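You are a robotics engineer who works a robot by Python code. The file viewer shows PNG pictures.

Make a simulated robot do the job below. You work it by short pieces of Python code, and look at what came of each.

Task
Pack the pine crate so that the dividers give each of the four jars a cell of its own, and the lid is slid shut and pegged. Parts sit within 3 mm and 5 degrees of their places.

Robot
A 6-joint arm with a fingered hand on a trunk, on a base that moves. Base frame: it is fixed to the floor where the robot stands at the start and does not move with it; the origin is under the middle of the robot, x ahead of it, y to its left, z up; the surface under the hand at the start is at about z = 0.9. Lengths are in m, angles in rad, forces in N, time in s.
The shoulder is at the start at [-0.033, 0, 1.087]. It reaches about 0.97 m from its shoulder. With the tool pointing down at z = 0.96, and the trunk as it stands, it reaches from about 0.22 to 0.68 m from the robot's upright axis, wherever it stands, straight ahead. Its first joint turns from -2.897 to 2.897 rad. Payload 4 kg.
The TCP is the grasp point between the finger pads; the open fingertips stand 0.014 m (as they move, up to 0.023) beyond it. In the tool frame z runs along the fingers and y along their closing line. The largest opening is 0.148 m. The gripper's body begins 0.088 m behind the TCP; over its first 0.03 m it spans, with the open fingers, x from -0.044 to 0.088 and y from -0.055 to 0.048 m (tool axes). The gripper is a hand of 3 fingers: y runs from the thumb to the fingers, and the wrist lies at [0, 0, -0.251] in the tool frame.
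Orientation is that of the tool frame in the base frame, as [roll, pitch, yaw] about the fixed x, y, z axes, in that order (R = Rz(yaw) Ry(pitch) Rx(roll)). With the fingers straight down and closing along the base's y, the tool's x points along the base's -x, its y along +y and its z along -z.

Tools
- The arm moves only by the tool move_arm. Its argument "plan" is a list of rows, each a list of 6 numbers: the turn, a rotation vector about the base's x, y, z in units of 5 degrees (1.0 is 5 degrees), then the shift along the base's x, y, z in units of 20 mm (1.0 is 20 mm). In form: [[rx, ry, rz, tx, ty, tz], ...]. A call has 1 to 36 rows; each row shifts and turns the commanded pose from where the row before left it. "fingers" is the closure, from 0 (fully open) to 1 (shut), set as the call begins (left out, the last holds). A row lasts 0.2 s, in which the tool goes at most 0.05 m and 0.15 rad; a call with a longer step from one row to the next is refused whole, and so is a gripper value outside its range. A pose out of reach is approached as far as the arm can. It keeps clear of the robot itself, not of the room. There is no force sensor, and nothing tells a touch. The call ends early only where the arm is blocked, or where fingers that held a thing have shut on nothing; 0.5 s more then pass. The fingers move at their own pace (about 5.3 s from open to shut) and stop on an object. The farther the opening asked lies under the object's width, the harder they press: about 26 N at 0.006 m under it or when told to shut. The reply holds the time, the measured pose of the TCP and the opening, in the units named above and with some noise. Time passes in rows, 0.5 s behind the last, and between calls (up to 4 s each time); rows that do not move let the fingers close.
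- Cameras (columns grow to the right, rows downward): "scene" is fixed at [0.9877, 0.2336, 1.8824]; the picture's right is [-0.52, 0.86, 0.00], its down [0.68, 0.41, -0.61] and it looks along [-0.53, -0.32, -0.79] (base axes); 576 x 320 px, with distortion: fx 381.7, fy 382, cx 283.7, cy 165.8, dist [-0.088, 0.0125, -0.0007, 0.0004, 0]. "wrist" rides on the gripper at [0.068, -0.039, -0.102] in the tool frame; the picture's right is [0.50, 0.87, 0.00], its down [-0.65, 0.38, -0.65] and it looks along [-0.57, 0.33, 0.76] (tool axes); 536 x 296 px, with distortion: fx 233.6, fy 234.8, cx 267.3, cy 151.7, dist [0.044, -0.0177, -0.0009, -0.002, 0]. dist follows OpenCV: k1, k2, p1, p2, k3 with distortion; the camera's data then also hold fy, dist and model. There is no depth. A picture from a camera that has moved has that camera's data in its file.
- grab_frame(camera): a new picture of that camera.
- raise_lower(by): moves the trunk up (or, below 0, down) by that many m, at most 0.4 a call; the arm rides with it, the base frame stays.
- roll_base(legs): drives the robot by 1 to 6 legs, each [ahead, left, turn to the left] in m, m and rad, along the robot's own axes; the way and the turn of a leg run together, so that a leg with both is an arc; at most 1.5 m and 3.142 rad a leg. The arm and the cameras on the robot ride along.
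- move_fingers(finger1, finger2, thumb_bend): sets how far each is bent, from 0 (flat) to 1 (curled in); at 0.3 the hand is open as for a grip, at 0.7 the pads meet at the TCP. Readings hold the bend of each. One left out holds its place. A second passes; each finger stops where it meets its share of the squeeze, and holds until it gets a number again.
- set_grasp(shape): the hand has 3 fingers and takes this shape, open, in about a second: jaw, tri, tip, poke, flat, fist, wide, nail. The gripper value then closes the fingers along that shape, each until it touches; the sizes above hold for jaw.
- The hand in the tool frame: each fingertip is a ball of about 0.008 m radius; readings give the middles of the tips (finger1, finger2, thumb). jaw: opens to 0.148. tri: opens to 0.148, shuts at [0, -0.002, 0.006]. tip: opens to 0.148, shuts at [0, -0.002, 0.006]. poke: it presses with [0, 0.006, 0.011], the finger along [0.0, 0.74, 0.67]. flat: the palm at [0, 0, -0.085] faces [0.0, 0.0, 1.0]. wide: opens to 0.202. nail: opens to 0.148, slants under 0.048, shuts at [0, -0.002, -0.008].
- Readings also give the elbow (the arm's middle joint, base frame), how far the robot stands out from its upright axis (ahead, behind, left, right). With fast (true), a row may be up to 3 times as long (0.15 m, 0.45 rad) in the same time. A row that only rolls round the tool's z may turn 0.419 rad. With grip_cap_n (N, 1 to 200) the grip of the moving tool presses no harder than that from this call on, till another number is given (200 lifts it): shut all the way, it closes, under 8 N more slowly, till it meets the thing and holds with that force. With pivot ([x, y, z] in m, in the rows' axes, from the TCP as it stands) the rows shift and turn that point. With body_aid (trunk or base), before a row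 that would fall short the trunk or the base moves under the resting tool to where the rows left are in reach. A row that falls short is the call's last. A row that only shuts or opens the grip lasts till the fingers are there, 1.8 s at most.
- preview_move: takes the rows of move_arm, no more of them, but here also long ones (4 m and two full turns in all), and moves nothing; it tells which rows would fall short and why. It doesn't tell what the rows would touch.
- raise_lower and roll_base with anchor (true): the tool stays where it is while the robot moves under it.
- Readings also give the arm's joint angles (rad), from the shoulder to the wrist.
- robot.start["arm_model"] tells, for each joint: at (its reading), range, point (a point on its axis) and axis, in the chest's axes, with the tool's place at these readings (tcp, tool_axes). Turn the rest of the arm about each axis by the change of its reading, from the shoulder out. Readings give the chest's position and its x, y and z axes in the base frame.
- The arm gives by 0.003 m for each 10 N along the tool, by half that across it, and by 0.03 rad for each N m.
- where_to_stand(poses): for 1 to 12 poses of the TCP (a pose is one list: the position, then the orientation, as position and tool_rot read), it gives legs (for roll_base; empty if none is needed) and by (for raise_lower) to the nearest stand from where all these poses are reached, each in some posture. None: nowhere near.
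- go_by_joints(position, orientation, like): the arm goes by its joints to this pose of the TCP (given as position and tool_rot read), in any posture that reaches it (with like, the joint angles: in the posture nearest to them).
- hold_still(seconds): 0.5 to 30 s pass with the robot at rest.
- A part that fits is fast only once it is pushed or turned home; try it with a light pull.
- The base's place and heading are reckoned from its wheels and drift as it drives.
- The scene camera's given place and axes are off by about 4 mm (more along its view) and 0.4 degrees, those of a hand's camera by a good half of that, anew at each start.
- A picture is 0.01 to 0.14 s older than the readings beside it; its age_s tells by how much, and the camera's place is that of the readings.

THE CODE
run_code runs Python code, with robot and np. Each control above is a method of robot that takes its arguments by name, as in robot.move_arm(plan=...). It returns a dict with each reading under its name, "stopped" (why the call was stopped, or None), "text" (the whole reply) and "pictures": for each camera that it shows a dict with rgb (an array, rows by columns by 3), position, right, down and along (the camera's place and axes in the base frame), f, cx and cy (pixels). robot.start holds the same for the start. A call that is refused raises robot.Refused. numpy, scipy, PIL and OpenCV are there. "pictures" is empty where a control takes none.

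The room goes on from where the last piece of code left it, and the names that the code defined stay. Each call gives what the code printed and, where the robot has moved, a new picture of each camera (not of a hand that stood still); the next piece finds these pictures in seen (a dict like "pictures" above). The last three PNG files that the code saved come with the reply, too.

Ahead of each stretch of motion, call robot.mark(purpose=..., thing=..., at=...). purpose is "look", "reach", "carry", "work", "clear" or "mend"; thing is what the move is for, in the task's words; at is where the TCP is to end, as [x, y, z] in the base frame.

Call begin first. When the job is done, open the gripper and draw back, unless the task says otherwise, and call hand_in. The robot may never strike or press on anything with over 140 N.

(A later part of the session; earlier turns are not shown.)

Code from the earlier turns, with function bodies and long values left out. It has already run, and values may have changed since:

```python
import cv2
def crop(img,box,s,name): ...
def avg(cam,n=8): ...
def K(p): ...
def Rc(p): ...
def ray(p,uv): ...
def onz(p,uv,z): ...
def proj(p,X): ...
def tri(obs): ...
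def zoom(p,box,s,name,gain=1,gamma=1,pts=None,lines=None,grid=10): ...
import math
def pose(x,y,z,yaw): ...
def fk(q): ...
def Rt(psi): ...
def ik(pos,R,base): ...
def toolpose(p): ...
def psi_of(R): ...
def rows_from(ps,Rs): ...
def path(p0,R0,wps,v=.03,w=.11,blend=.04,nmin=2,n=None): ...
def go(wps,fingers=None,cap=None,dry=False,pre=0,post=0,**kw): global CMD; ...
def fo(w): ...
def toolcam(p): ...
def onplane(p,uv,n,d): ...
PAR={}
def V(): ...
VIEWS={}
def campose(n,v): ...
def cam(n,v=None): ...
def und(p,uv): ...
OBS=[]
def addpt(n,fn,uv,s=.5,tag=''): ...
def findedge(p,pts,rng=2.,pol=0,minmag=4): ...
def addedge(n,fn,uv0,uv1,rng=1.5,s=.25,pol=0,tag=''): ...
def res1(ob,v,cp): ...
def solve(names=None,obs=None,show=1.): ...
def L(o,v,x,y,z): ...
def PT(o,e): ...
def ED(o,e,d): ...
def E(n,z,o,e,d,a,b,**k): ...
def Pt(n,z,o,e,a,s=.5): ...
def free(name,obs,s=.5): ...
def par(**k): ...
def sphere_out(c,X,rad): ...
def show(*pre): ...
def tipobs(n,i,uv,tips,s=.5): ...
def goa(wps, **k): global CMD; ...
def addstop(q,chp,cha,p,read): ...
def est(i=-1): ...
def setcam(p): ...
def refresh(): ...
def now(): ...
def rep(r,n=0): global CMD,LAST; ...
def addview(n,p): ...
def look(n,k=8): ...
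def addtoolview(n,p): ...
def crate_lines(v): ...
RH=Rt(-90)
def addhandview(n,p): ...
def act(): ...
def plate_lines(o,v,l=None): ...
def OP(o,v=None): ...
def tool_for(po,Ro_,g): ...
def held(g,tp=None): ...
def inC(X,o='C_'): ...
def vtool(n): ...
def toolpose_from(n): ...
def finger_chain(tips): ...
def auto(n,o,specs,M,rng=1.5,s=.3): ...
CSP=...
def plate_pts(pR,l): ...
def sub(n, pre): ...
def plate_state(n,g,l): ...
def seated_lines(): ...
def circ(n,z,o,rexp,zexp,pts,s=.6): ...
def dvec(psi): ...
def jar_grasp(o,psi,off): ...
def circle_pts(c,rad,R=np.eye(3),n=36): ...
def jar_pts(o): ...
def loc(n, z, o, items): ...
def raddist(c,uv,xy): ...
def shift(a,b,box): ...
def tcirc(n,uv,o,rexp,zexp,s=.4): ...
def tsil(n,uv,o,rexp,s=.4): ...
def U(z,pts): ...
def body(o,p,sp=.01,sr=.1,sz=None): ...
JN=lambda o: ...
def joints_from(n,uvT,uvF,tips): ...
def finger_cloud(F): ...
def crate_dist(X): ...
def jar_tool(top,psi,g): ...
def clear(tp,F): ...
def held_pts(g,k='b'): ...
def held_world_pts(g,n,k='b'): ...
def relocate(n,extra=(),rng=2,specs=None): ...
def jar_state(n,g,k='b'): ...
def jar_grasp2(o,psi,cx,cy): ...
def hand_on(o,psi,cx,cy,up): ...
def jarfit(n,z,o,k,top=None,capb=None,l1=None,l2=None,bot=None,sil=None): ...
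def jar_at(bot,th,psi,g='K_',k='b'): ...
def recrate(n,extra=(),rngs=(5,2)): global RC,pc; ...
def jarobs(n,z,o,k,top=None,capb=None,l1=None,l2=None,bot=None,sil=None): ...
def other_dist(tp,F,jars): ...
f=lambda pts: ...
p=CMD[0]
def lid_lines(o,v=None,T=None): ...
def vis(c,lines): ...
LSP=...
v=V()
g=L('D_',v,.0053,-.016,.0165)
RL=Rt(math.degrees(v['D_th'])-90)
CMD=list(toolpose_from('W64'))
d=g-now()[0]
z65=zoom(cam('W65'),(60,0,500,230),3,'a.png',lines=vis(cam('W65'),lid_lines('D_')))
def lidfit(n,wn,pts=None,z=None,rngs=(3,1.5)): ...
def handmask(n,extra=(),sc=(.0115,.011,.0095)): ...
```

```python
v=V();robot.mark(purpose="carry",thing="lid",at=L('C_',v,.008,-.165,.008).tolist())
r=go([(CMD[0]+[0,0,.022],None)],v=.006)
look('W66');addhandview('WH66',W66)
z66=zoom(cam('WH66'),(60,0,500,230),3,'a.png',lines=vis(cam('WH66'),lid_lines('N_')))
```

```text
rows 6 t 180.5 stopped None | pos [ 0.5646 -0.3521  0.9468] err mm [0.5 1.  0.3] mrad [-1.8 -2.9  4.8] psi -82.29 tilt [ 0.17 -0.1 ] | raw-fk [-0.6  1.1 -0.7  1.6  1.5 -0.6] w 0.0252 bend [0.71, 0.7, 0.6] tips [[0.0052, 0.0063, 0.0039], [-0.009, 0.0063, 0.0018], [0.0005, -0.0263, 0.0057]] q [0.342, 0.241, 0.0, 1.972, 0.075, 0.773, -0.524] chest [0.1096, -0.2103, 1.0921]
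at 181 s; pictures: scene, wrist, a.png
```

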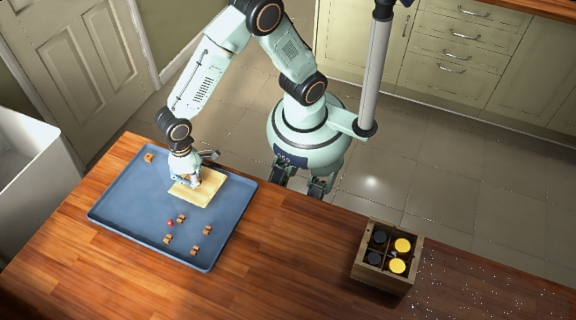

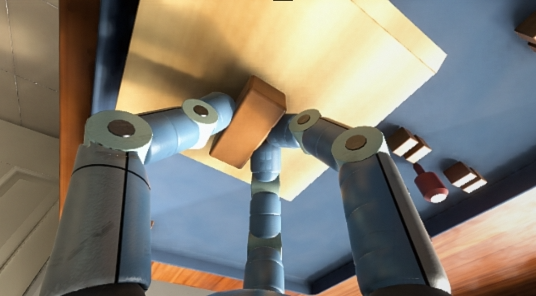

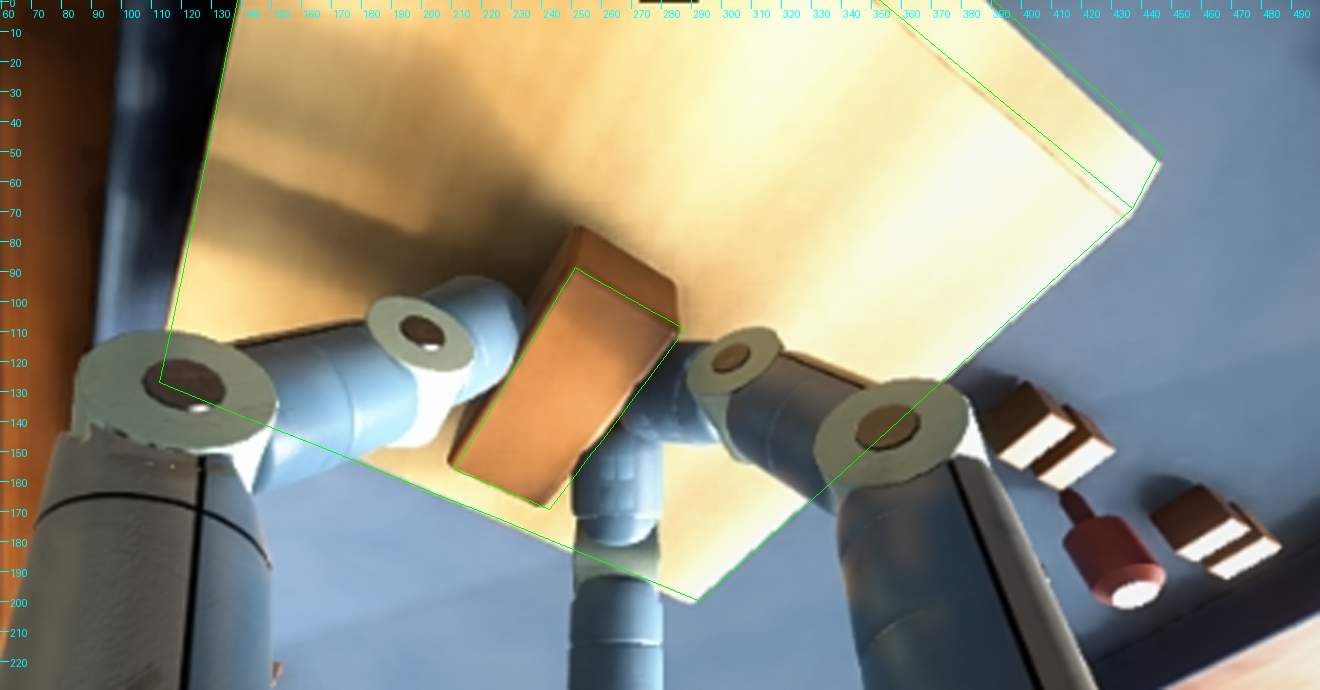

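```python
lidfit('WH66','W66',rngs=(4,2,1.5))
v=V();pc,RC=OP('C_')
def lid_tool(y,z,x=0): return tool_for(L('C_',V(),x,y,z),OP('C_')[1],'N_')
tg=lid_tool(-.153,-.0063);print(tg[0],psi_of(tg[1]))
p=now()[0]
r=goa([(p+[0,0.01,.06],None),lid_tool(-.21,-.004),tg],v=.025,blend=[.04,.04])
look('W67');addhandview('WH67',W67);lidfit('WH67','W67',rngs=(3,1.5))
c=cam('W67');z67=zoom(c,(330,0,536,150),6,'a.png',gain=1.3,gamma=.8,lines=vis(c,lid_lines('N_',T=held('N_'))+crate_lines(V())[:10]))
S67=avg('scene',8);addview('S67',S67);c=cam('S67')
zs67=zoom(c,(290,180,430,300),8,'b.png',gain=1.5,gamma=.8,lines=lid_lines('N_',T=held('N_'))[:6]+crate_lines(V())[:10])
```

```text
WH66 N_ edges 8
rms px 0.15
WH66 N_ edges 8
rms px 0.159
WH66 N_ edges 8
rms px 0.154
N_x=-8.33±0.2 N_y=12.99±0.1 N_z=-16.01±0.2 N_th=-38.98±1.8 N_rx=2.15±2.8 N_ry=-18.18±7.2
[0.5213 0.0865 1.0049] (np.float64(-79.82), array([-1.01, -0.27]))
rows 22 t 185.4 stopped None | pos [0.5204 0.0841 1.0051] err mm [-0.8 -2.4  0.2] mrad [ 2.9  2.3 -3.3] psi -80.0 tilt [-1.15 -0.1 ] | raw-fk [ 0.1  0.8 -1.4 -0.5  0.9  0. ] w 0.0253 bend [0.71, 0.7, 0.6] tips [[0.0046, 0.0064, 0.0033], [-0.009, 0.006, 0.0035], [0.0005, -0.0263, 0.0057]] q [-0.691, 0.265, 0.0, 1.773, -0.11, 0.998, 0.574] chest [0.1096, -0.2103, 1.0921]
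WH67 N_ edges 8
rms px 0.287
WH67 N_ edges 8
rms px 0.295
N_x=-8.29±0.3 N_y=13.05±0.1 N_z=-15.82±0.2 N_th=-44.64±2.0 N_rx=22.33±2.8 N_ry=-18.19±7.6
at 185 s; pictures: scene, wrist, a.png, b.png
```

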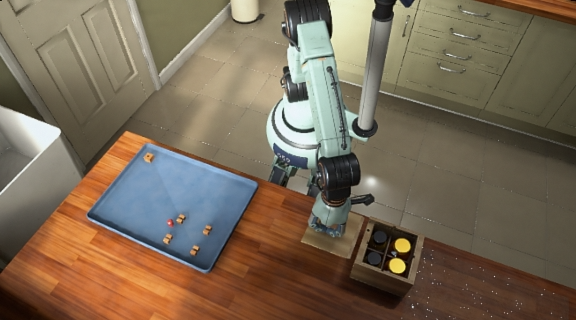

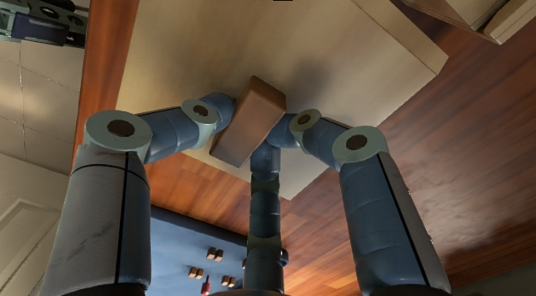

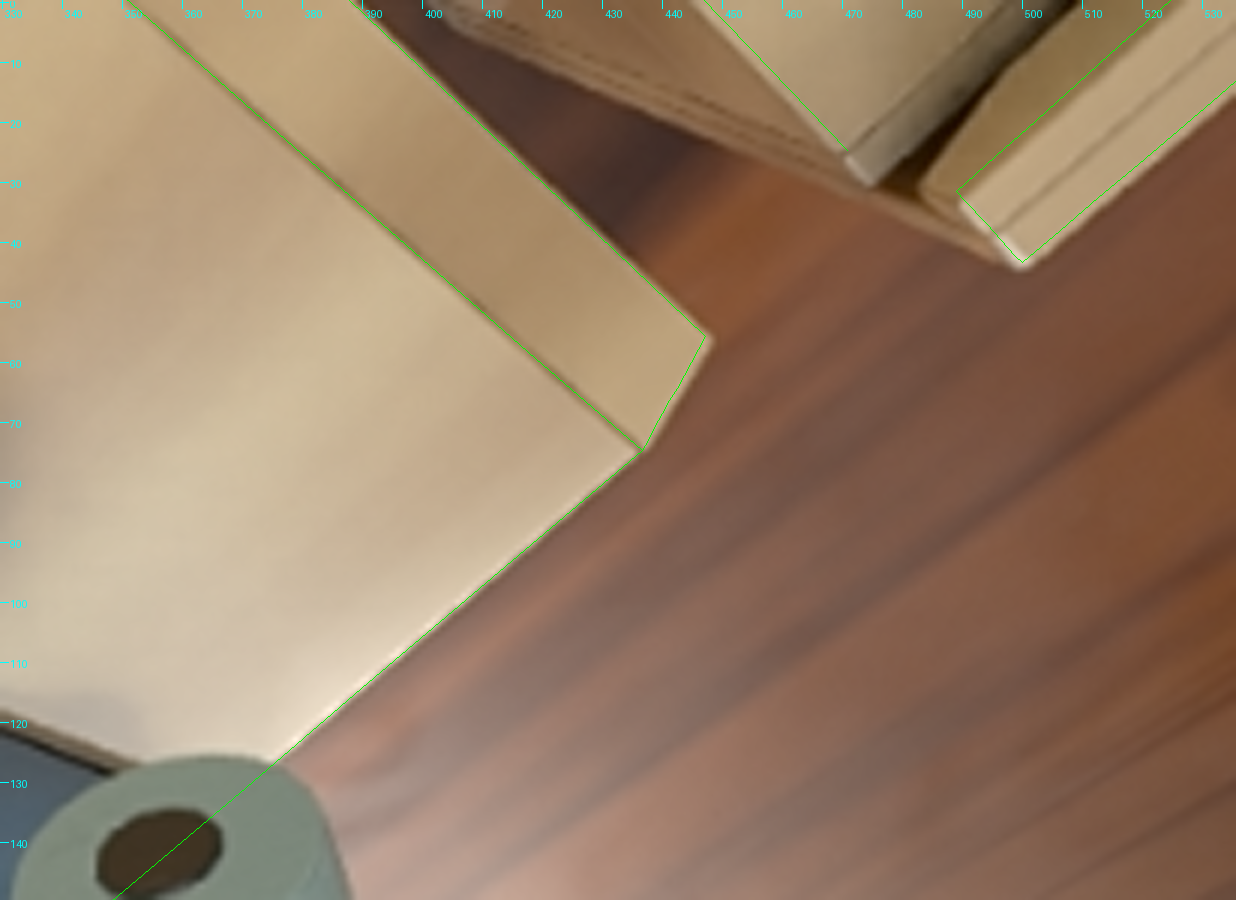

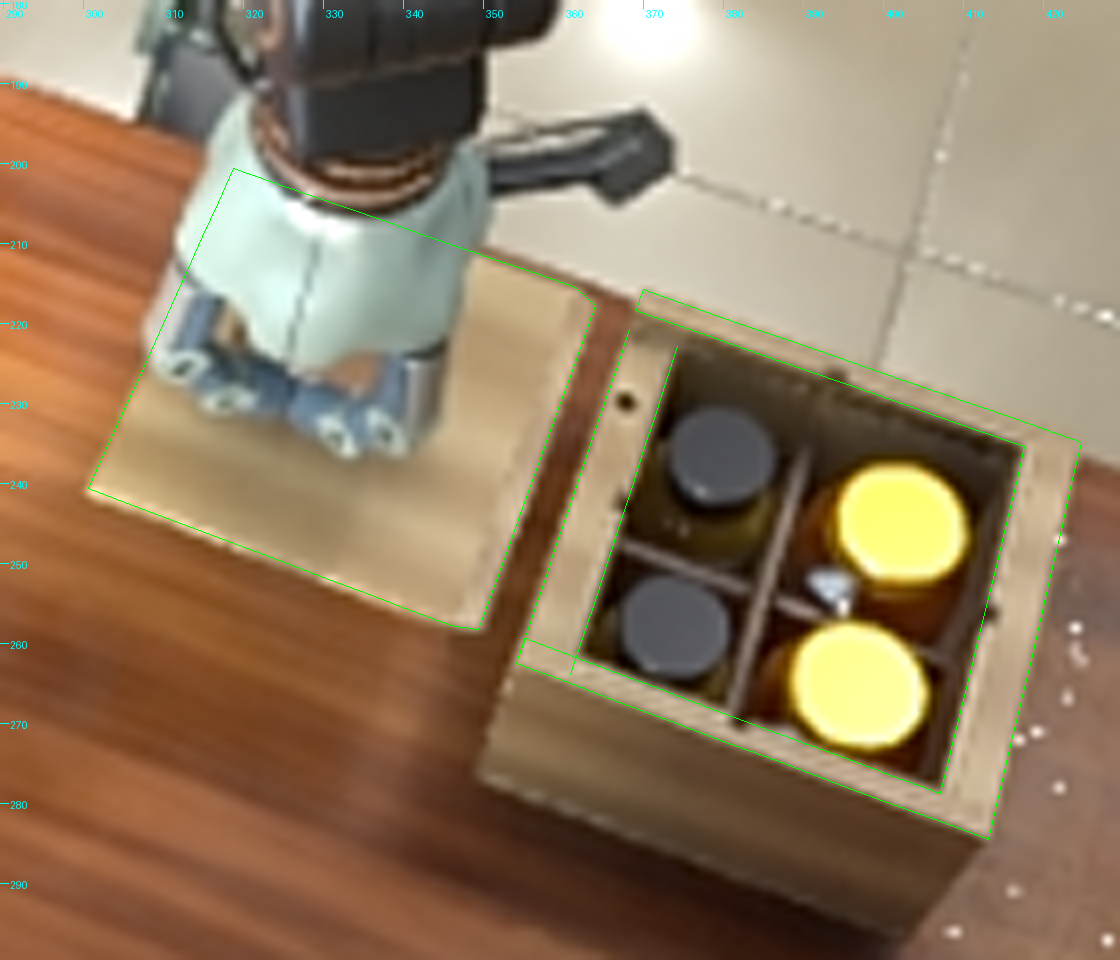

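```python
n,z='W67',z67
for k in 'xyz': PAR[n+k][2]=.0006
E(n,z,'C_','cu,0,0','y',(1045,252),(1225,102),rng=2);E(n,z,'C_','ciu,0,0','y',(975,188),(1170,18),rng=2);E(n,z,'C_','0,-cv,-clow','x',(705,14),(855,176),rng=2);E(n,z,'C_','cu,-cv,0','z',(480,45),(980,257),rng=2)
sub([n],(n,));show(n)
def lid_state(n):
    p,R=held('N_',toolpose_from(n));v=V();o=[inC(p+R@[a*v['lu'],b,0]) for a,b in((-1,v['lvp']),(1,v['lvp']),(-1,-.066),(1,-.066))]
    print('lid origin',(inC(p)*1e3).round(1),'corners',[(x*1e3).round(1).tolist() for x in o]);return inC(p)
lid_state('W67')
CMD=list(toolpose_from('W67'))
r=go([lid_tool(-.146,-.0066),lid_tool(-.136,-.0068)],v=.003,blend=.003)
def lidlook(n,ex=True):
    look(n);addhandview('WH'+n[1:],VIEWS[n]);lidfit('WH'+n[1:],n,rngs=(3,1.5))
    for k in 'xyz': PAR[n+k][2]=.0006
    p,R=held('N_');auto(n,'C_',[CSP[i] for i in(0,1,2,8,9,10,11)]+[('cu,-cv,0','z',-.09,-.003)],handmask(n),rng=2.5);sub([n],(n,));show(n);return lid_state(n)
b=lidlook('W68')
c=cam('W68');z68=zoom(c,(330,0,536,150),6,'a.png',gain=1.3,gamma=.8)
S68=avg('scene',8);print(shift(S67,S68,(385,225,428,295)))
zoom(S68,(330,200,400,280),11,'b.png',gain=1.5,gamma=.8)
```

```text
rms px 0.306
W67x=-0.15±0.4 W67y=-0.73±0.2 W67z=-0.25±0.4 W67a=-0.16±0.7 W67b=-0.13±0.7 W67c=-0.04±0.7
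lid origin [  -1.6 -154.6   -6.1] corners [[-68.1, -87.8, -4.5], [66.1, -89.0, -4.7], [-69.3, -220.0, -7.5], [64.9, -221.2, -7.8]]
rows 9 t 187.4 stopped None | pos [0.5205 0.1047 1.004 ] err mm [ 1.6  1.  -0.5] mrad [ 0.4 -1.2 -0.8] psi -79.53 tilt [-0.79 -1.39] | raw-fk [-0.6  0.4 -0.9  0.7  1.8 -0.6] w 0.0253 bend [0.71, 0.7, 0.6] tips [[0.0046, 0.0064, 0.0033], [-0.009, 0.006, 0.0035], [0.0005, -0.0263, 0.0057]] q [-0.735, 0.307, 0.0, 1.717, -0.138, 1.028, 0.623] chest [0.1096, -0.2103, 1.0921]
WH68 N_ edges 8
rms px 0.295
WH68 N_ edges 8
rms px 0.304
N_x=-8.14±0.2 N_y=13.21±0.1 N_z=-15.58±0.2 N_th=-45.57±2.0 N_rx=25.40±2.7 N_ry=-10.76±7.3
no edge W68 C_cu,0,0y
no edge W68 C_ciu,0,0y
W68 C_ edges 3
  res W68 C_cu,-cv,0z [ 1.34 -0.38]
rms px 0.982
W68x=0.15±0.5 W68y=-0.19±0.5 W68z=-0.17±0.5 W68a=0.23±0.7 W68b=0.13±0.7 W68c=0.06±0.7
lid origin [   1.9 -134.7   -7.1] corners [[-65.1, -68.4, -6.4], [69.1, -68.6, -7.2], [-65.3, -200.6, -6.9], [68.9, -200.8, -7.7]]
[ 0.0058 -0.0001]
at 187 s; pictures: scene, wrist, a.png, b.png
```

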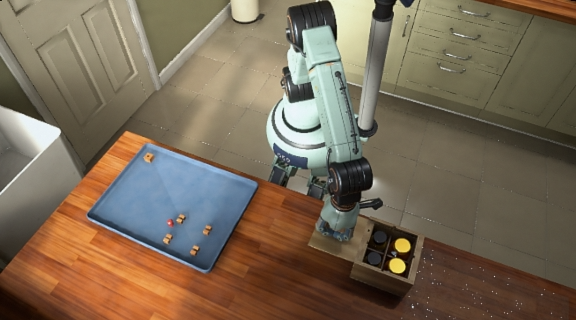

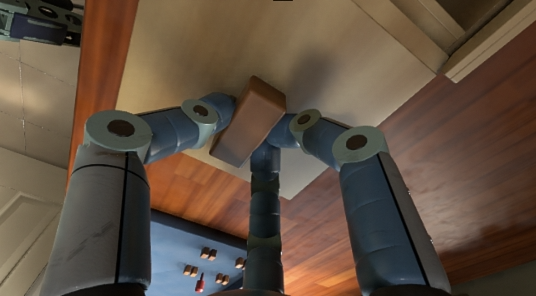

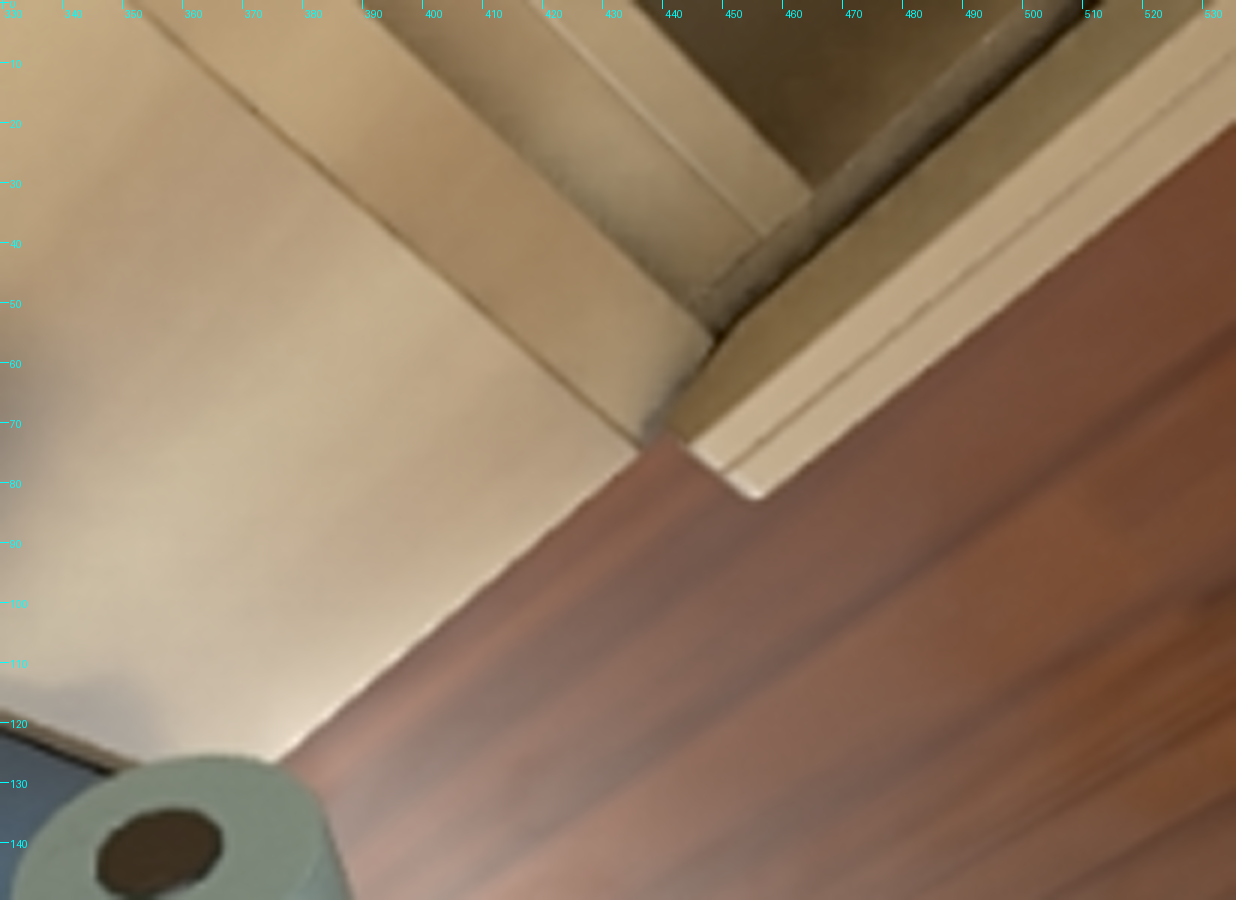

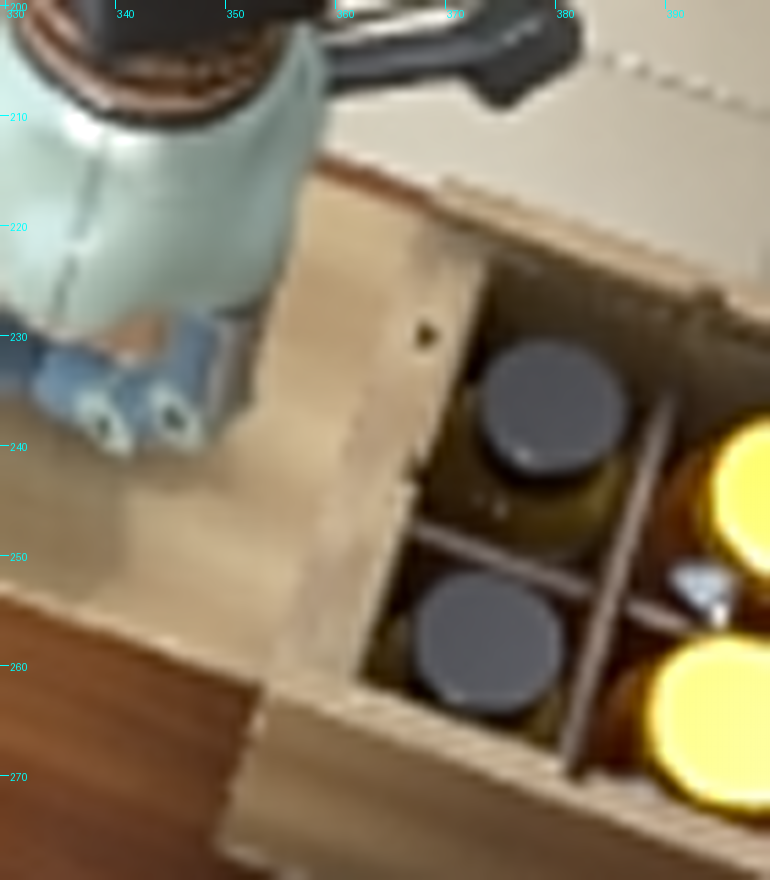

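```python
n,z='W68',z68;OBS[:]=[o for o in OBS if o['n']!=n]
E(n,z,'C_','cu,0,0','y',(775,489),(1220,135),rng=2);E(n,z,'C_','ciu,0,0','y',(705,433),(1190,15),rng=2);E(n,z,'C_','0,-cvm,-clow','x',(645,14),(805,182),rng=2);E(n,z,'C_','0,-cv,0','x',(695,453),(750,497),rng=2)
for k in 'xyz': PAR[n+k][2]=.0008
sub([n],(n,));show(n);b=lid_state(n)
c=cam(n);pc,RC=OP('C_');v=V()
print(inC(onplane(c,U(z,[(760,297),(1100,22),(665,428),(820,190),(990,38)]),RC[:,0],RC[:,0]@pc+v['ciu']))*1e3)
```

```text
rms px 0.158
W68x=-0.73±0.4 W68y=-0.94±0.2 W68z=-0.10±0.5 W68a=0.06±0.7 W68b=-0.04±0.7 W68c=-0.09±0.7
lid origin [   0.9 -134.8   -7.6] corners [[-66.1, -68.4, -6.9], [68.1, -68.7, -7.8], [-66.4, -200.6, -7.4], [67.9, -200.9, -8.2]]
[[ 64.0911 -65.0352  -7.9285]
 [ 64.0911 -43.014   -5.8491]
 [ 64.0911 -75.0223  -3.4012]
 [ 64.0911 -57.6304 -12.9165]
 [ 64.0911 -45.6554 -12.7365]]
at 187 s; pictures: none, as the robot has not moved
```

```python
robot.mark(purpose="work",thing="lid",at=lid_tool(-.0085,-.0083)[0].tolist())
def lidlook(n,prev):
    look(n);addhandview('WH'+n[1:],VIEWS[n])
    for k in 'xyz': PAR[n+k][2]=.0008;PAR[n+k][0]=PAR[prev+k][0]
    M=handmask(n)
    auto(n,'C_',[CSP[i] for i in(0,1,2,8,9,10,11)]+[('0,-cv,0','x',.065,.072)],M,rng=2.5);sub([n],(n,));show(n)
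    p,R=held('N_',toolpose_from(n));y=-.078-inC(p)[1];h='WH'+n[1:];nm=['N_'+k for k in('x','y','z','th','rx','ry')]
    sp=[s for s in [('-lu,0,0','y',-.063,min(y,.055)),('lu,0,0','y',-.063,min(y,.055))] if s[3]>-.055]+LSP[2:3]+[('0,lvp,-.002','x',-.05,.058),('0,lvp-lbv,0','x',-.05,.058)]+LSP[5:]
    for k in nm: PAR[k][1]=PAR[k][0];PAR[k][2]=.002 if k[2] in 'xyz' else .02
    for rng in(3,1.5):
        OBS[:]=[o for o in OBS if not o['tag'].startswith('N_')]
        auto(h,'N_',sp,M,rng=rng);solve(nm,[o for o in OBS if o['tag'].startswith('N_')],show=1 if rng<2 else 99)
    show('N_');return lid_state(n)
r=go([(CMD[0]+RC@[-.0011,.002,-.0006],None),(CMD[0]+RC@[-.0011,.022,-.0006],None)],v=.004,blend=.001)
b=lidlook('W69','W68')
c=cam('W69');z69=zoom(c,(330,0,536,150),6,'a.png',gain=1.3,gamma=.8)
S69=avg('scene',8);print(shift(S67,S69,(395,228,428,295)))
zoom(S69,(335,200,405,280),11,'b.png',gain=1.5,gamma=.8)
```

```text
rows 9 t 189.7 stopped None | pos [0.5152 0.1253 1.0028] err mm [ 0.4  0.1 -1.1] mrad [-1.4  1.6 -1.3] psi -79.56 tilt [-0.95 -1.49] | raw-fk [ 0.3  1.5 -0.3  3.1 -0.2 -1.1] w 0.0253 bend [0.71, 0.7, 0.6] tips [[0.0046, 0.0064, 0.0033], [-0.009, 0.006, 0.0035], [0.0005, -0.0263, 0.0057]] q [-0.773, 0.337, 0.0, 1.679, -0.14, 1.044, 0.661] chest [0.1096, -0.2103, 1.0921]
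no edge W69 C_cu,0,0y
no edge W69 C_ciu,0,0y
W69 C_ edges 3
rms px 0.337
W69x=0.54±0.7 W69y=-0.73±0.6 W69z=-0.44±0.7 W69a=0.08±0.7 W69b=0.07±0.7 W69c=-0.03±0.7
WH69 N_ edges 8
rms px 0.285
WH69 N_ edges 8
rms px 0.29
N_x=-8.22±0.2 N_y=13.28±0.1 N_z=-15.47±0.2 N_th=-44.28±2.1 N_rx=30.69±2.9 N_ry=-7.52±6.6
lid origin [  -0.6 -112.7   -8.3] corners [[-67.7, -46.5, -7.0], [66.5, -46.6, -8.6], [-67.8, -178.7, -7.9], [66.4, -178.8, -9.6]]
[0.0148 0.0024]
at 190 s; pictures: scene, wrist, a.png, b.png
```

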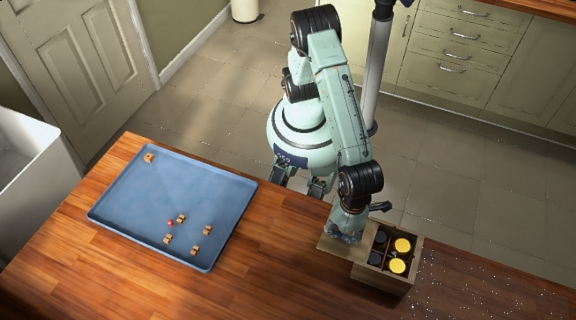

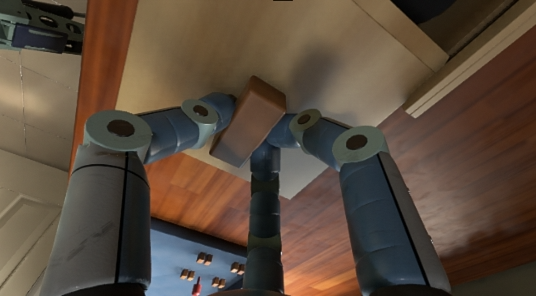

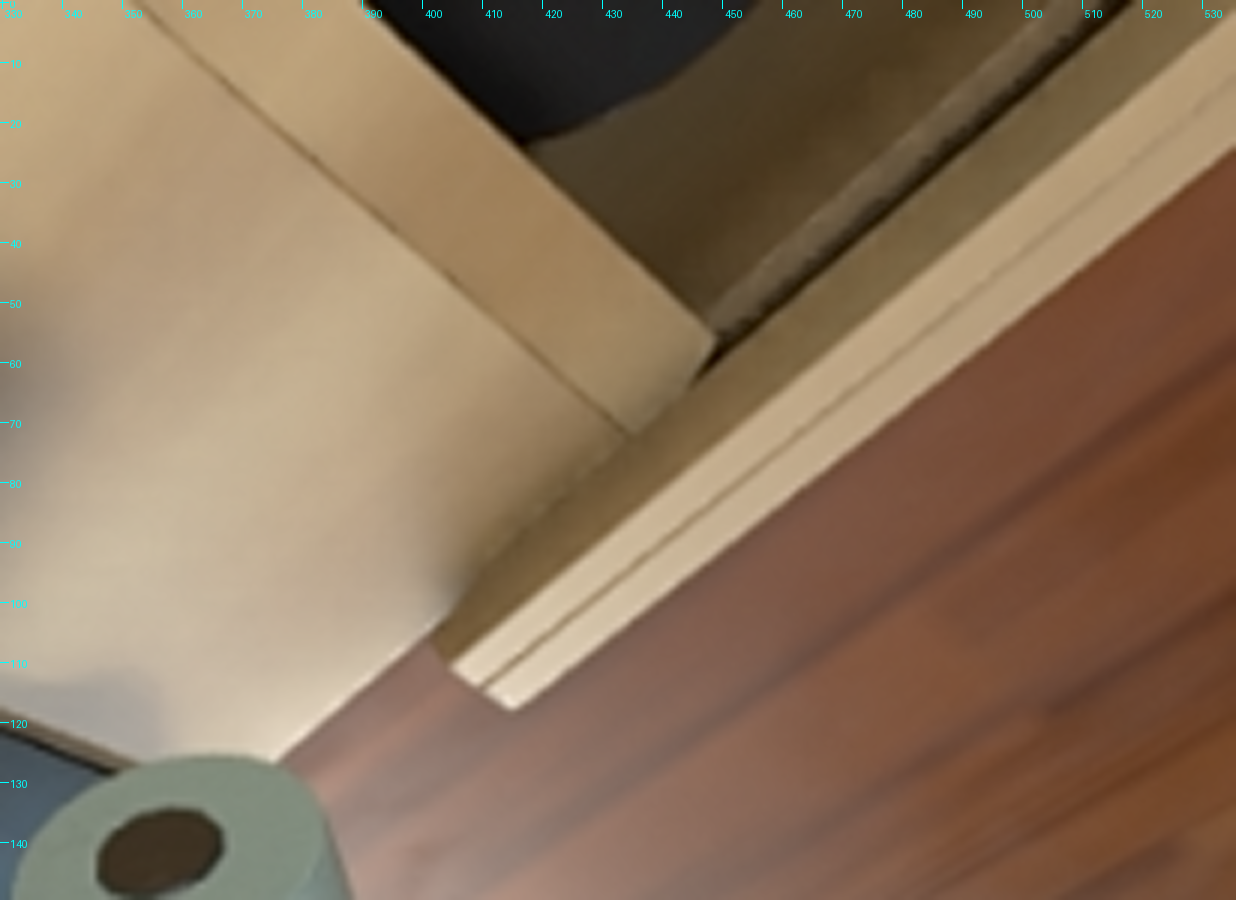

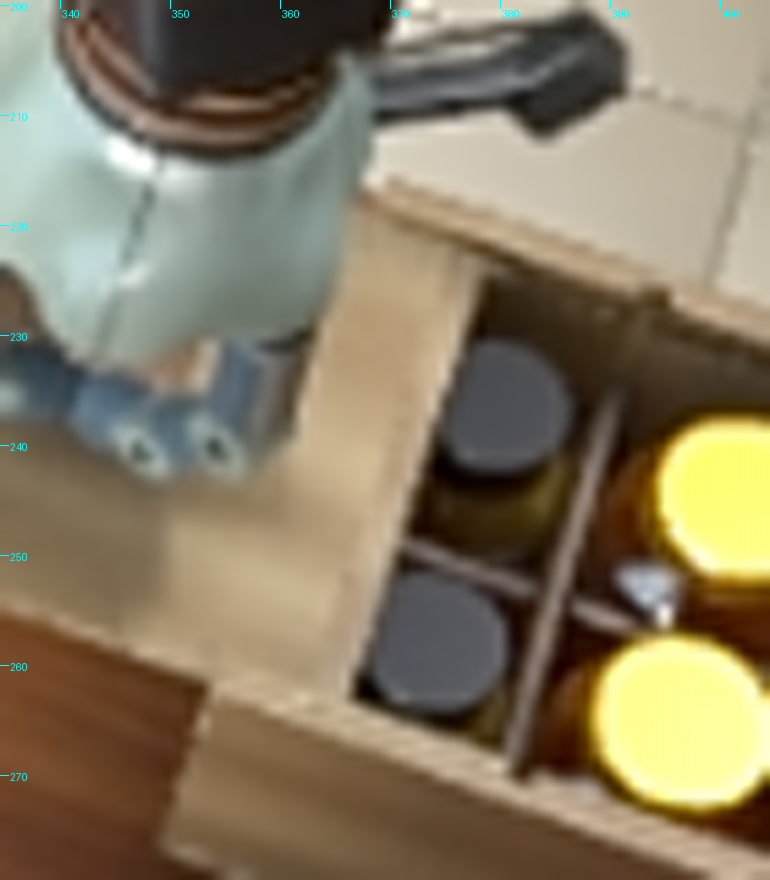

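```python
r=go([(CMD[0]+RC@[.0003,.07,.0002],None)],v=.007)
PAR['W69x'][0]=-.0007;PAR['W69y'][0]=-.0009;PAR['W69z'][0]=0
b=lidlook('W70','W69')
c=cam('W70');z70=zoom(c,(60,0,536,230),3,'a.png',gain=1.3,gamma=.8,lines=vis(c,crate_lines(V())[:10]))
S70=avg('scene',8);print(shift(S67,S70,(385,272,428,300)))
zoom(S70,(335,200,435,300),9,'b.png',gain=1.5,gamma=.8)
```

```text
rows 13 t 192.4 stopped None | pos [0.5061 0.1944 1.0036] err mm [ 0.7 -0.2 -0.5] mrad [-0.4 -0.2 -0.7] psi -79.52 tilt [-0.85 -1.44] | raw-fk [-0.4  1.  -0.5  0.3  2.6 -0.8] w 0.0255 bend [0.71, 0.7, 0.6] tips [[0.0046, 0.0064, 0.0033], [-0.009, 0.006, 0.0035], [0.0005, -0.0263, 0.0057]] q [-0.878, 0.452, 0.0, 1.504, -0.145, 1.115, 0.759] chest [0.1096, -0.2103, 1.0921]
no edge W70 C_-cu,0,0y
no edge W70 C_-ciu,0,0y
W70 C_ edges 5
rms px 0.122
W70x=-0.35±0.6 W70y=-0.27±0.5 W70z=-0.03±0.8 W70a=-0.02±0.7 W70b=-0.01±0.7 W70c=-0.07±0.7
WH70 N_ edges 7
rms px 0.165
WH70 N_ edges 7
rms px 0.227
N_x=-7.98±0.3 N_y=13.38±0.1 N_z=-15.12±0.3 N_th=-48.27±3.7 N_rx=31.56±4.3 N_ry=-4.12±7.0
lid origin [ -0.3 -44.   -7.1] corners [[-67.1, 22.5, -5.6], [67.1, 21.9, -7.5], [-67.7, -109.7, -6.8], [66.5, -110.3, -8.6]]
[0.06   0.0232]
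at 192 s; pictures: scene, wrist, a.png, b.png
```

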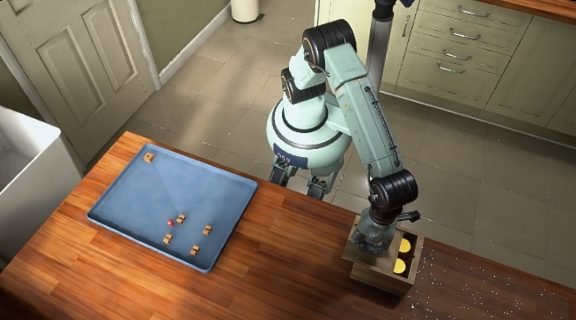

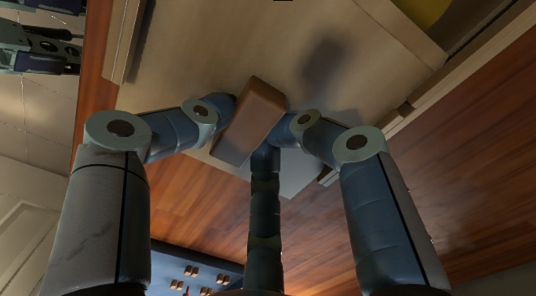

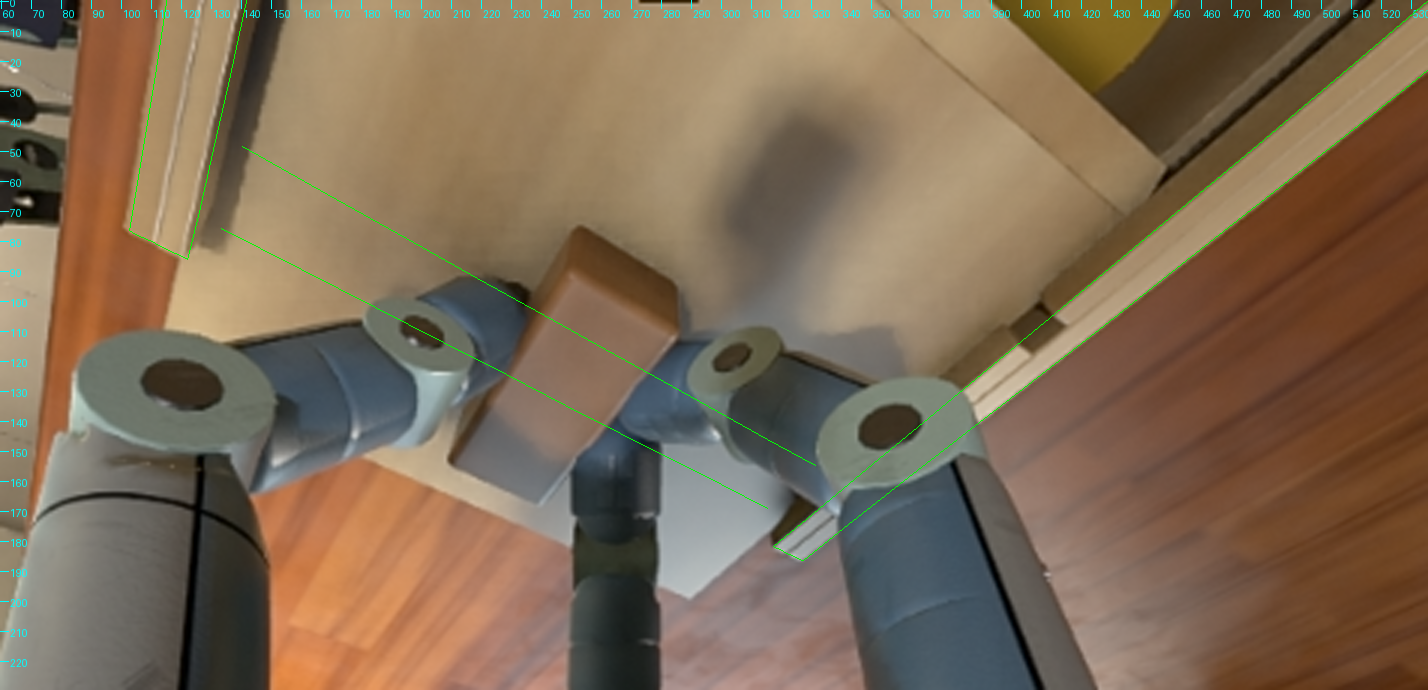

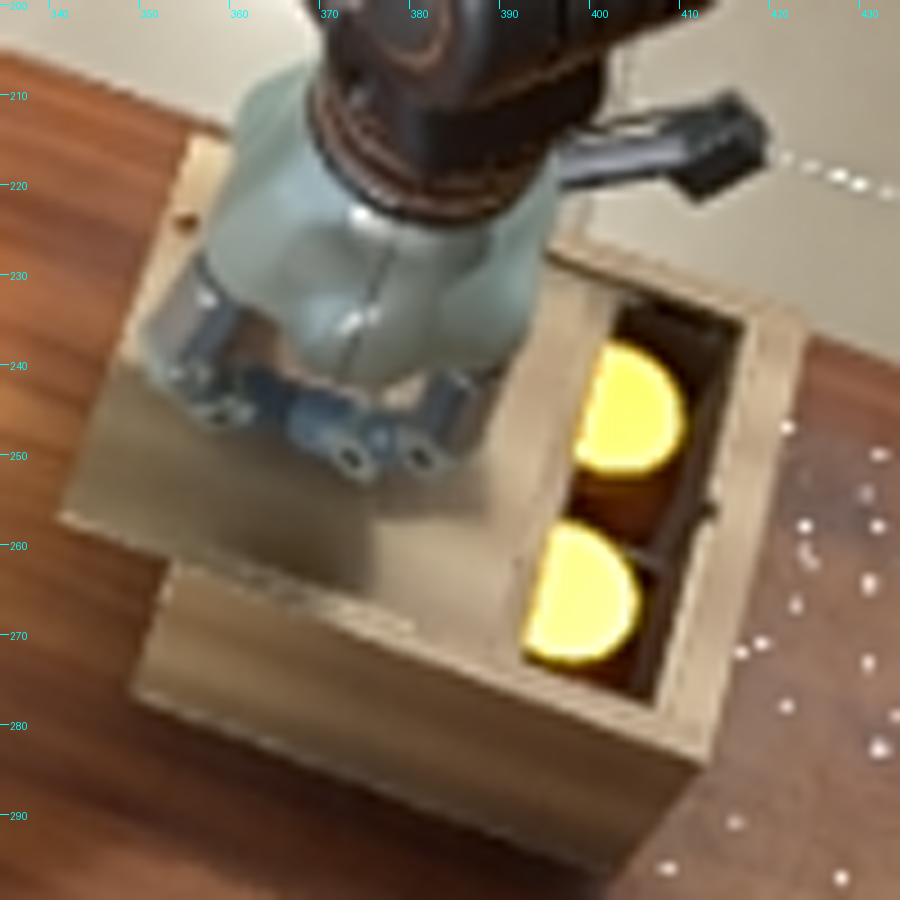

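```python
r=go([(CMD[0]+RC@[0,.0362,-.0008],None)],v=.005)
b=lidlook('W71','W70')
c=cam('W71');z71=zoom(c,(60,0,536,230),3,'a.png',gain=1.3,gamma=.8)
S71=avg('scene',8);print(shift(S70,S71,(385,274,428,300)))
z71b=zoom(c,(170,140,340,240),6,'b.png',gain=1.5,gamma=.8,lines=vis(c,crate_lines(V())[:10]))
```

```text
rows 10 t 194.5 stopped None | pos [0.5008 0.2293 1.0028] err mm [ 0.4 -1.2 -0.5] mrad [-1.3  1.5  0.7] psi -79.45 tilt [-0.94 -1.48] | raw-fk [-0.   1.7 -0.4  2.4 -0.9 -1.3] w 0.0257 bend [0.71, 0.7, 0.6] tips [[0.0046, 0.0064, 0.0033], [-0.009, 0.006, 0.0035], [0.0005, -0.0263, 0.0057]] q [-0.925, 0.522, 0.0, 1.396, -0.145, 1.161, 0.799] chest [0.1095, -0.2108, 1.0921]
W71 C_ edges 7
rms px 0.171
W71x=0.52±0.1 W71y=-0.20±0.1 W71z=0.17±0.1 W71a=-0.15±0.7 W71b=0.23±0.7 W71c=-0.26±0.6
no edge WH71 N_0,lvp,-.002x
WH71 N_ edges 5
rms px 0.045
no edge WH71 N_0,lvp,-.002x
WH71 N_ edges 5
rms px 0.054
N_x=-7.98±2.0 N_y=13.42±0.2 N_z=-14.54±0.3 N_th=-60.51±4.1 N_rx=31.71±4.8 N_ry=-1.86±10.1
lid origin [ 0.2 -8.3 -7.5] corners [[-65.9, 58.9, -5.8], [68.3, 56.9, -8.1], [-67.9, -73.3, -6.8], [66.3, -75.3, -9.2]]
[ 0.2595 -0.1292]
at 195 s; pictures: scene, wrist, a.png, b.png
```

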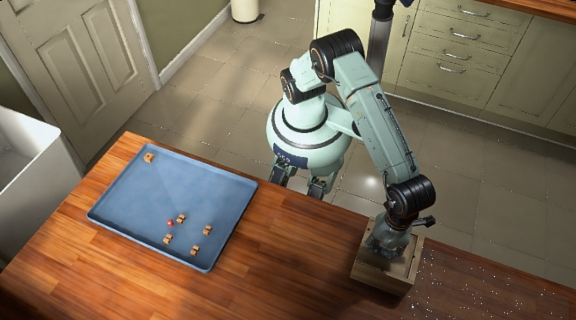

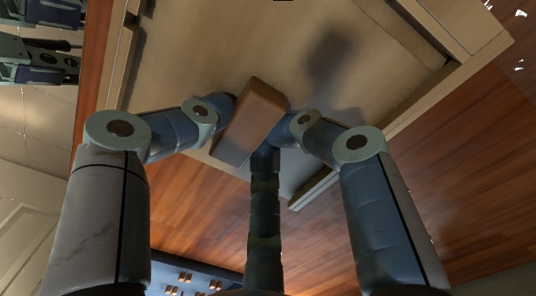

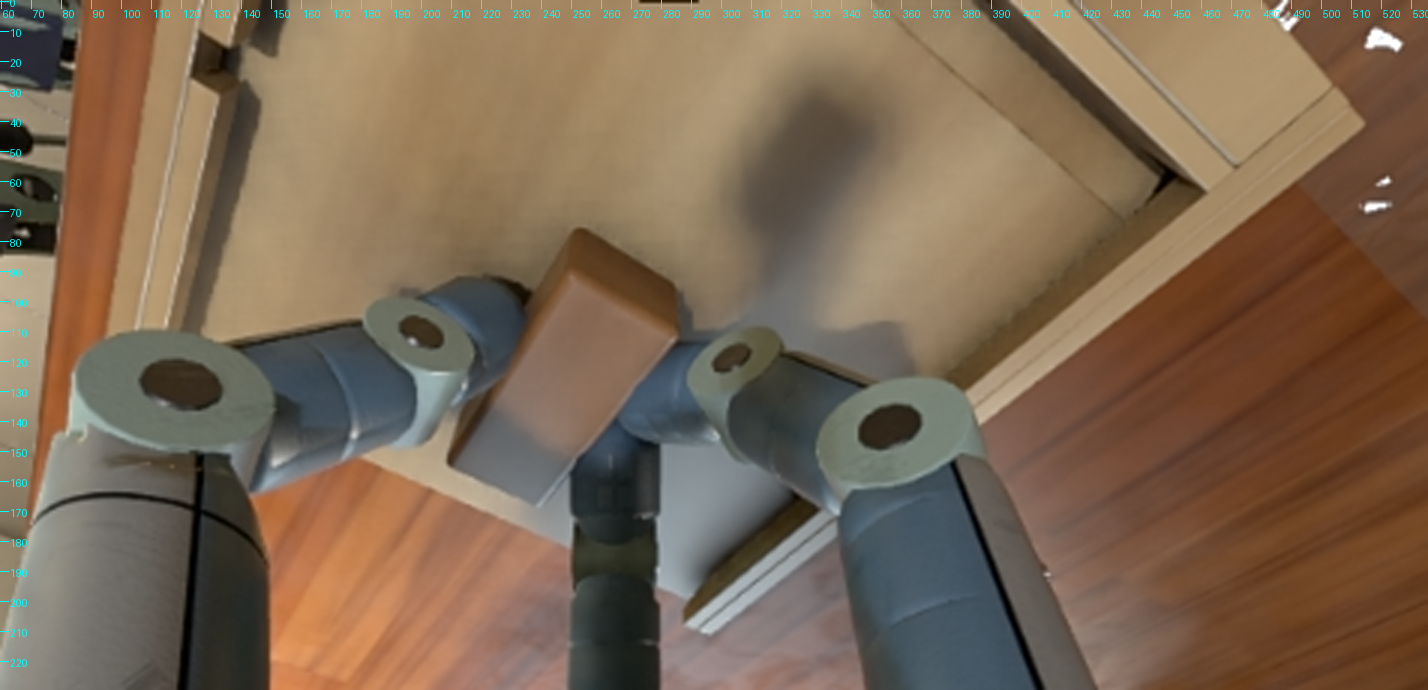

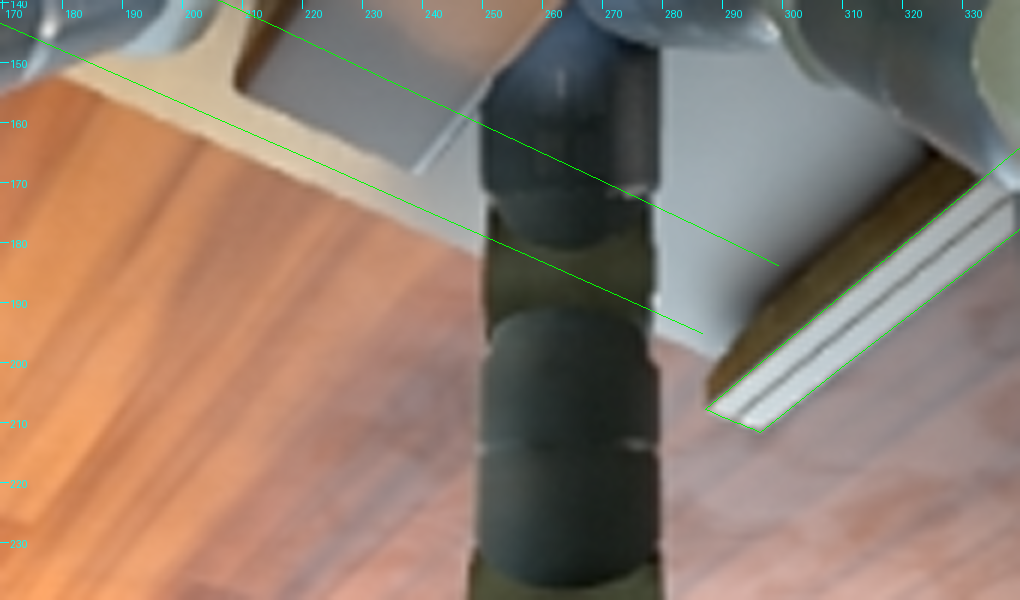

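```python
p=CMD[0];robot.mark(purpose="clear",thing="lid",at=(p+RC@[0,-.055,.035]).tolist())
r=go([(p+[0,0,.03],None),(p+RC@[0,-.055,.035],Rt(-82))],fingers=fo(.042),pre=7,v=.015,blend=.015)
look('W72')
CSP2=[CSP[i] for i in(0,1,2,3,4,8,9,10,11)]+[('0,-cv,0','x',.065,.072),('0,-cv,0','x',-.072,-.065)]
CSP_old=CSP;CSP=CSP2;recrate('W72',rngs=(3,2))
c=cam('W72');z72=zoom(c,(130,0,400,150),4,'a.png',gain=1.3,gamma=.8,lines=vis(c,crate_lines(V())[:10]))
v=V();u0=proj(c,L('C_',v,v['hU'],v['hV'],-.0085)).astype(int);print(u0)
z72h=zoom(c,(u0[0]-20,max(0,u0[1]-20),u0[0]+20,u0[1]+20),20,'b.png',gain=1.6,gamma=.7)
```

```text
rows 15 t 198.5 stopped None | pos [0.5091 0.1751 1.0373] err mm [ 1.1 -0.9 -0.9] mrad [-2.4  3.9 -2.2] psi -82.12 tilt [-0.22 -0.13] | raw-fk [-0.6 -0.2 -0.6  1.2  1.5  2.7] w 0.0423 bend [0.58, 0.58, 0.59] tips [[0.025, 0.0143, 0.0058], [-0.026, 0.0148, 0.0055], [-0.0002, -0.0291, 0.0056]] q [-0.855, 0.37, 0.0, 1.532, -0.134, 1.141, 0.77] chest [0.1096, -0.2105, 1.0921]
W72 C_ edges 6
rms px 0.174
W72 C_ edges 6
rms px 0.173
C_x=490.70±0.4 C_y=248.18±0.5 C_z=995.33±0.4 C_th=128.05±3.3 W72x=-0.00±0.3 W72y=-0.26±0.3 W72z=0.30±0.3 W72a=0.17±0.7 W72b=-0.04±0.7 W72c=-0.04±0.7
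[207  49]
at 199 s; pictures: scene, wrist, a.png, b.png
```

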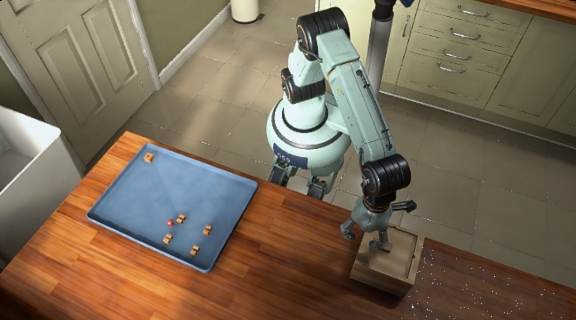

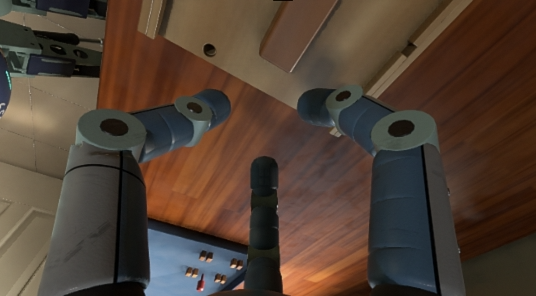

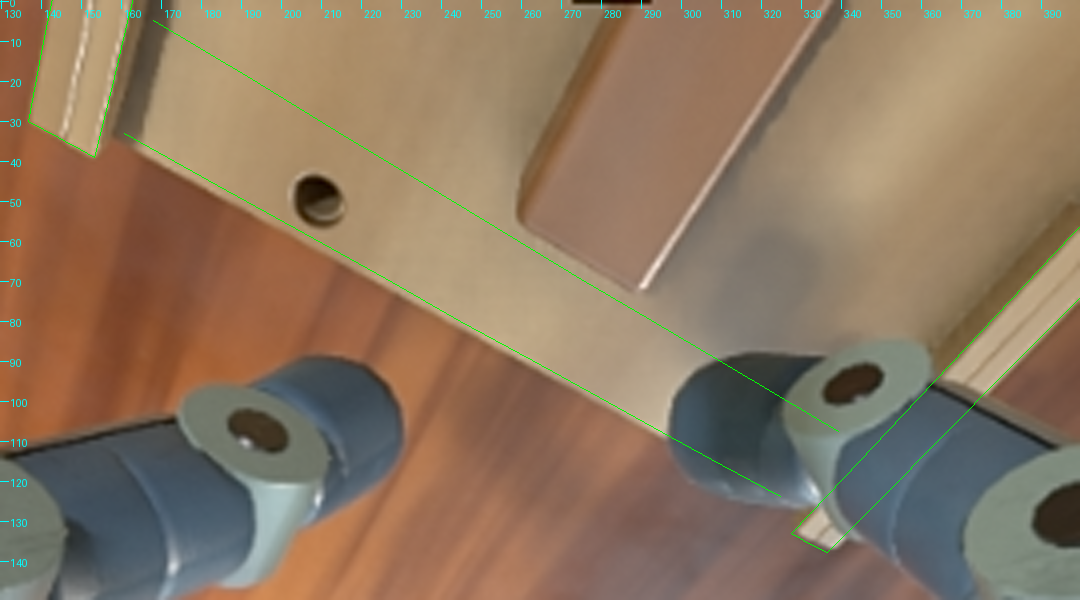

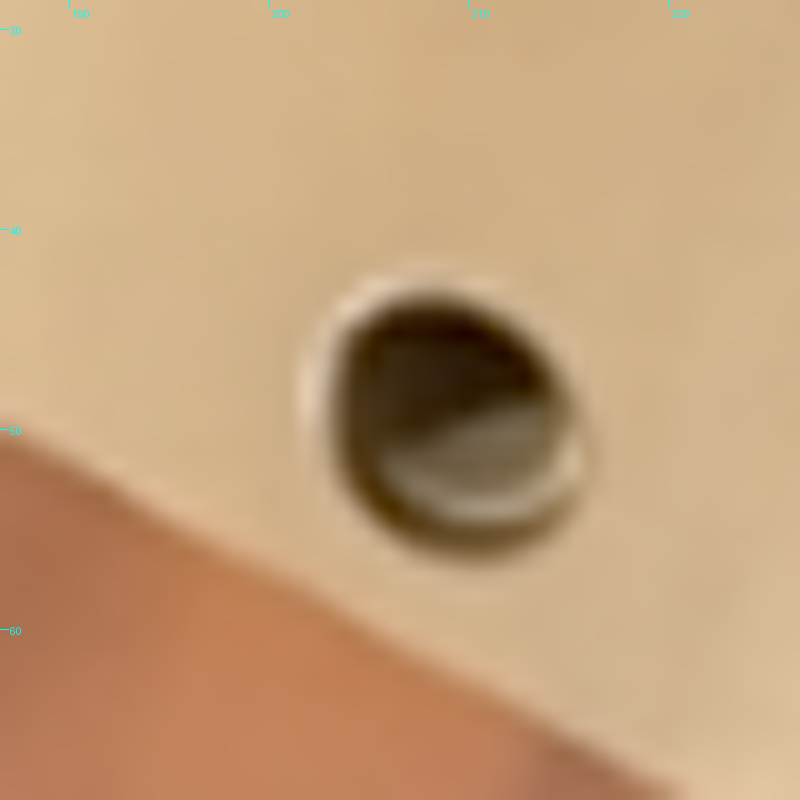

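```python
X=inC(onz(c,U(z72h,[(430,287),(520,318),(575,395),(592,465),(560,535),(470,570),(380,540),(328,455),(332,350)]),v['C_z']-.0085))
A=np.c_[2*X[:,:2],np.ones(len(X))];s=np.linalg.lstsq(A,(X[:,:2]**2).sum(1),rcond=None)[0];print('hole',s[:2]*1e3,math.sqrt(s[2]+s[0]**2+s[1]**2)*1e3)
print('rear',inC(onz(c,U(z72,[(150,160),(400,300),(650,430)]),v['C_z']-.0085))*1e3)
zp66=zoom(cam('W66'),(400,152,460,212),15,'a.png',gain=1.3)
zp63=zoom(cam('W63'),(485,232,530,277),20,'b.png',gain=1.5)
```

```text
hole [-35.2209 -67.6658] 4.177836393397451
rear [[-59.1085 -75.0836  -8.5   ]
 [-17.981  -75.3478  -8.5   ]
 [ 31.7736 -74.1535  -8.5   ]]
at 199 s; pictures: a.png, b.png
```

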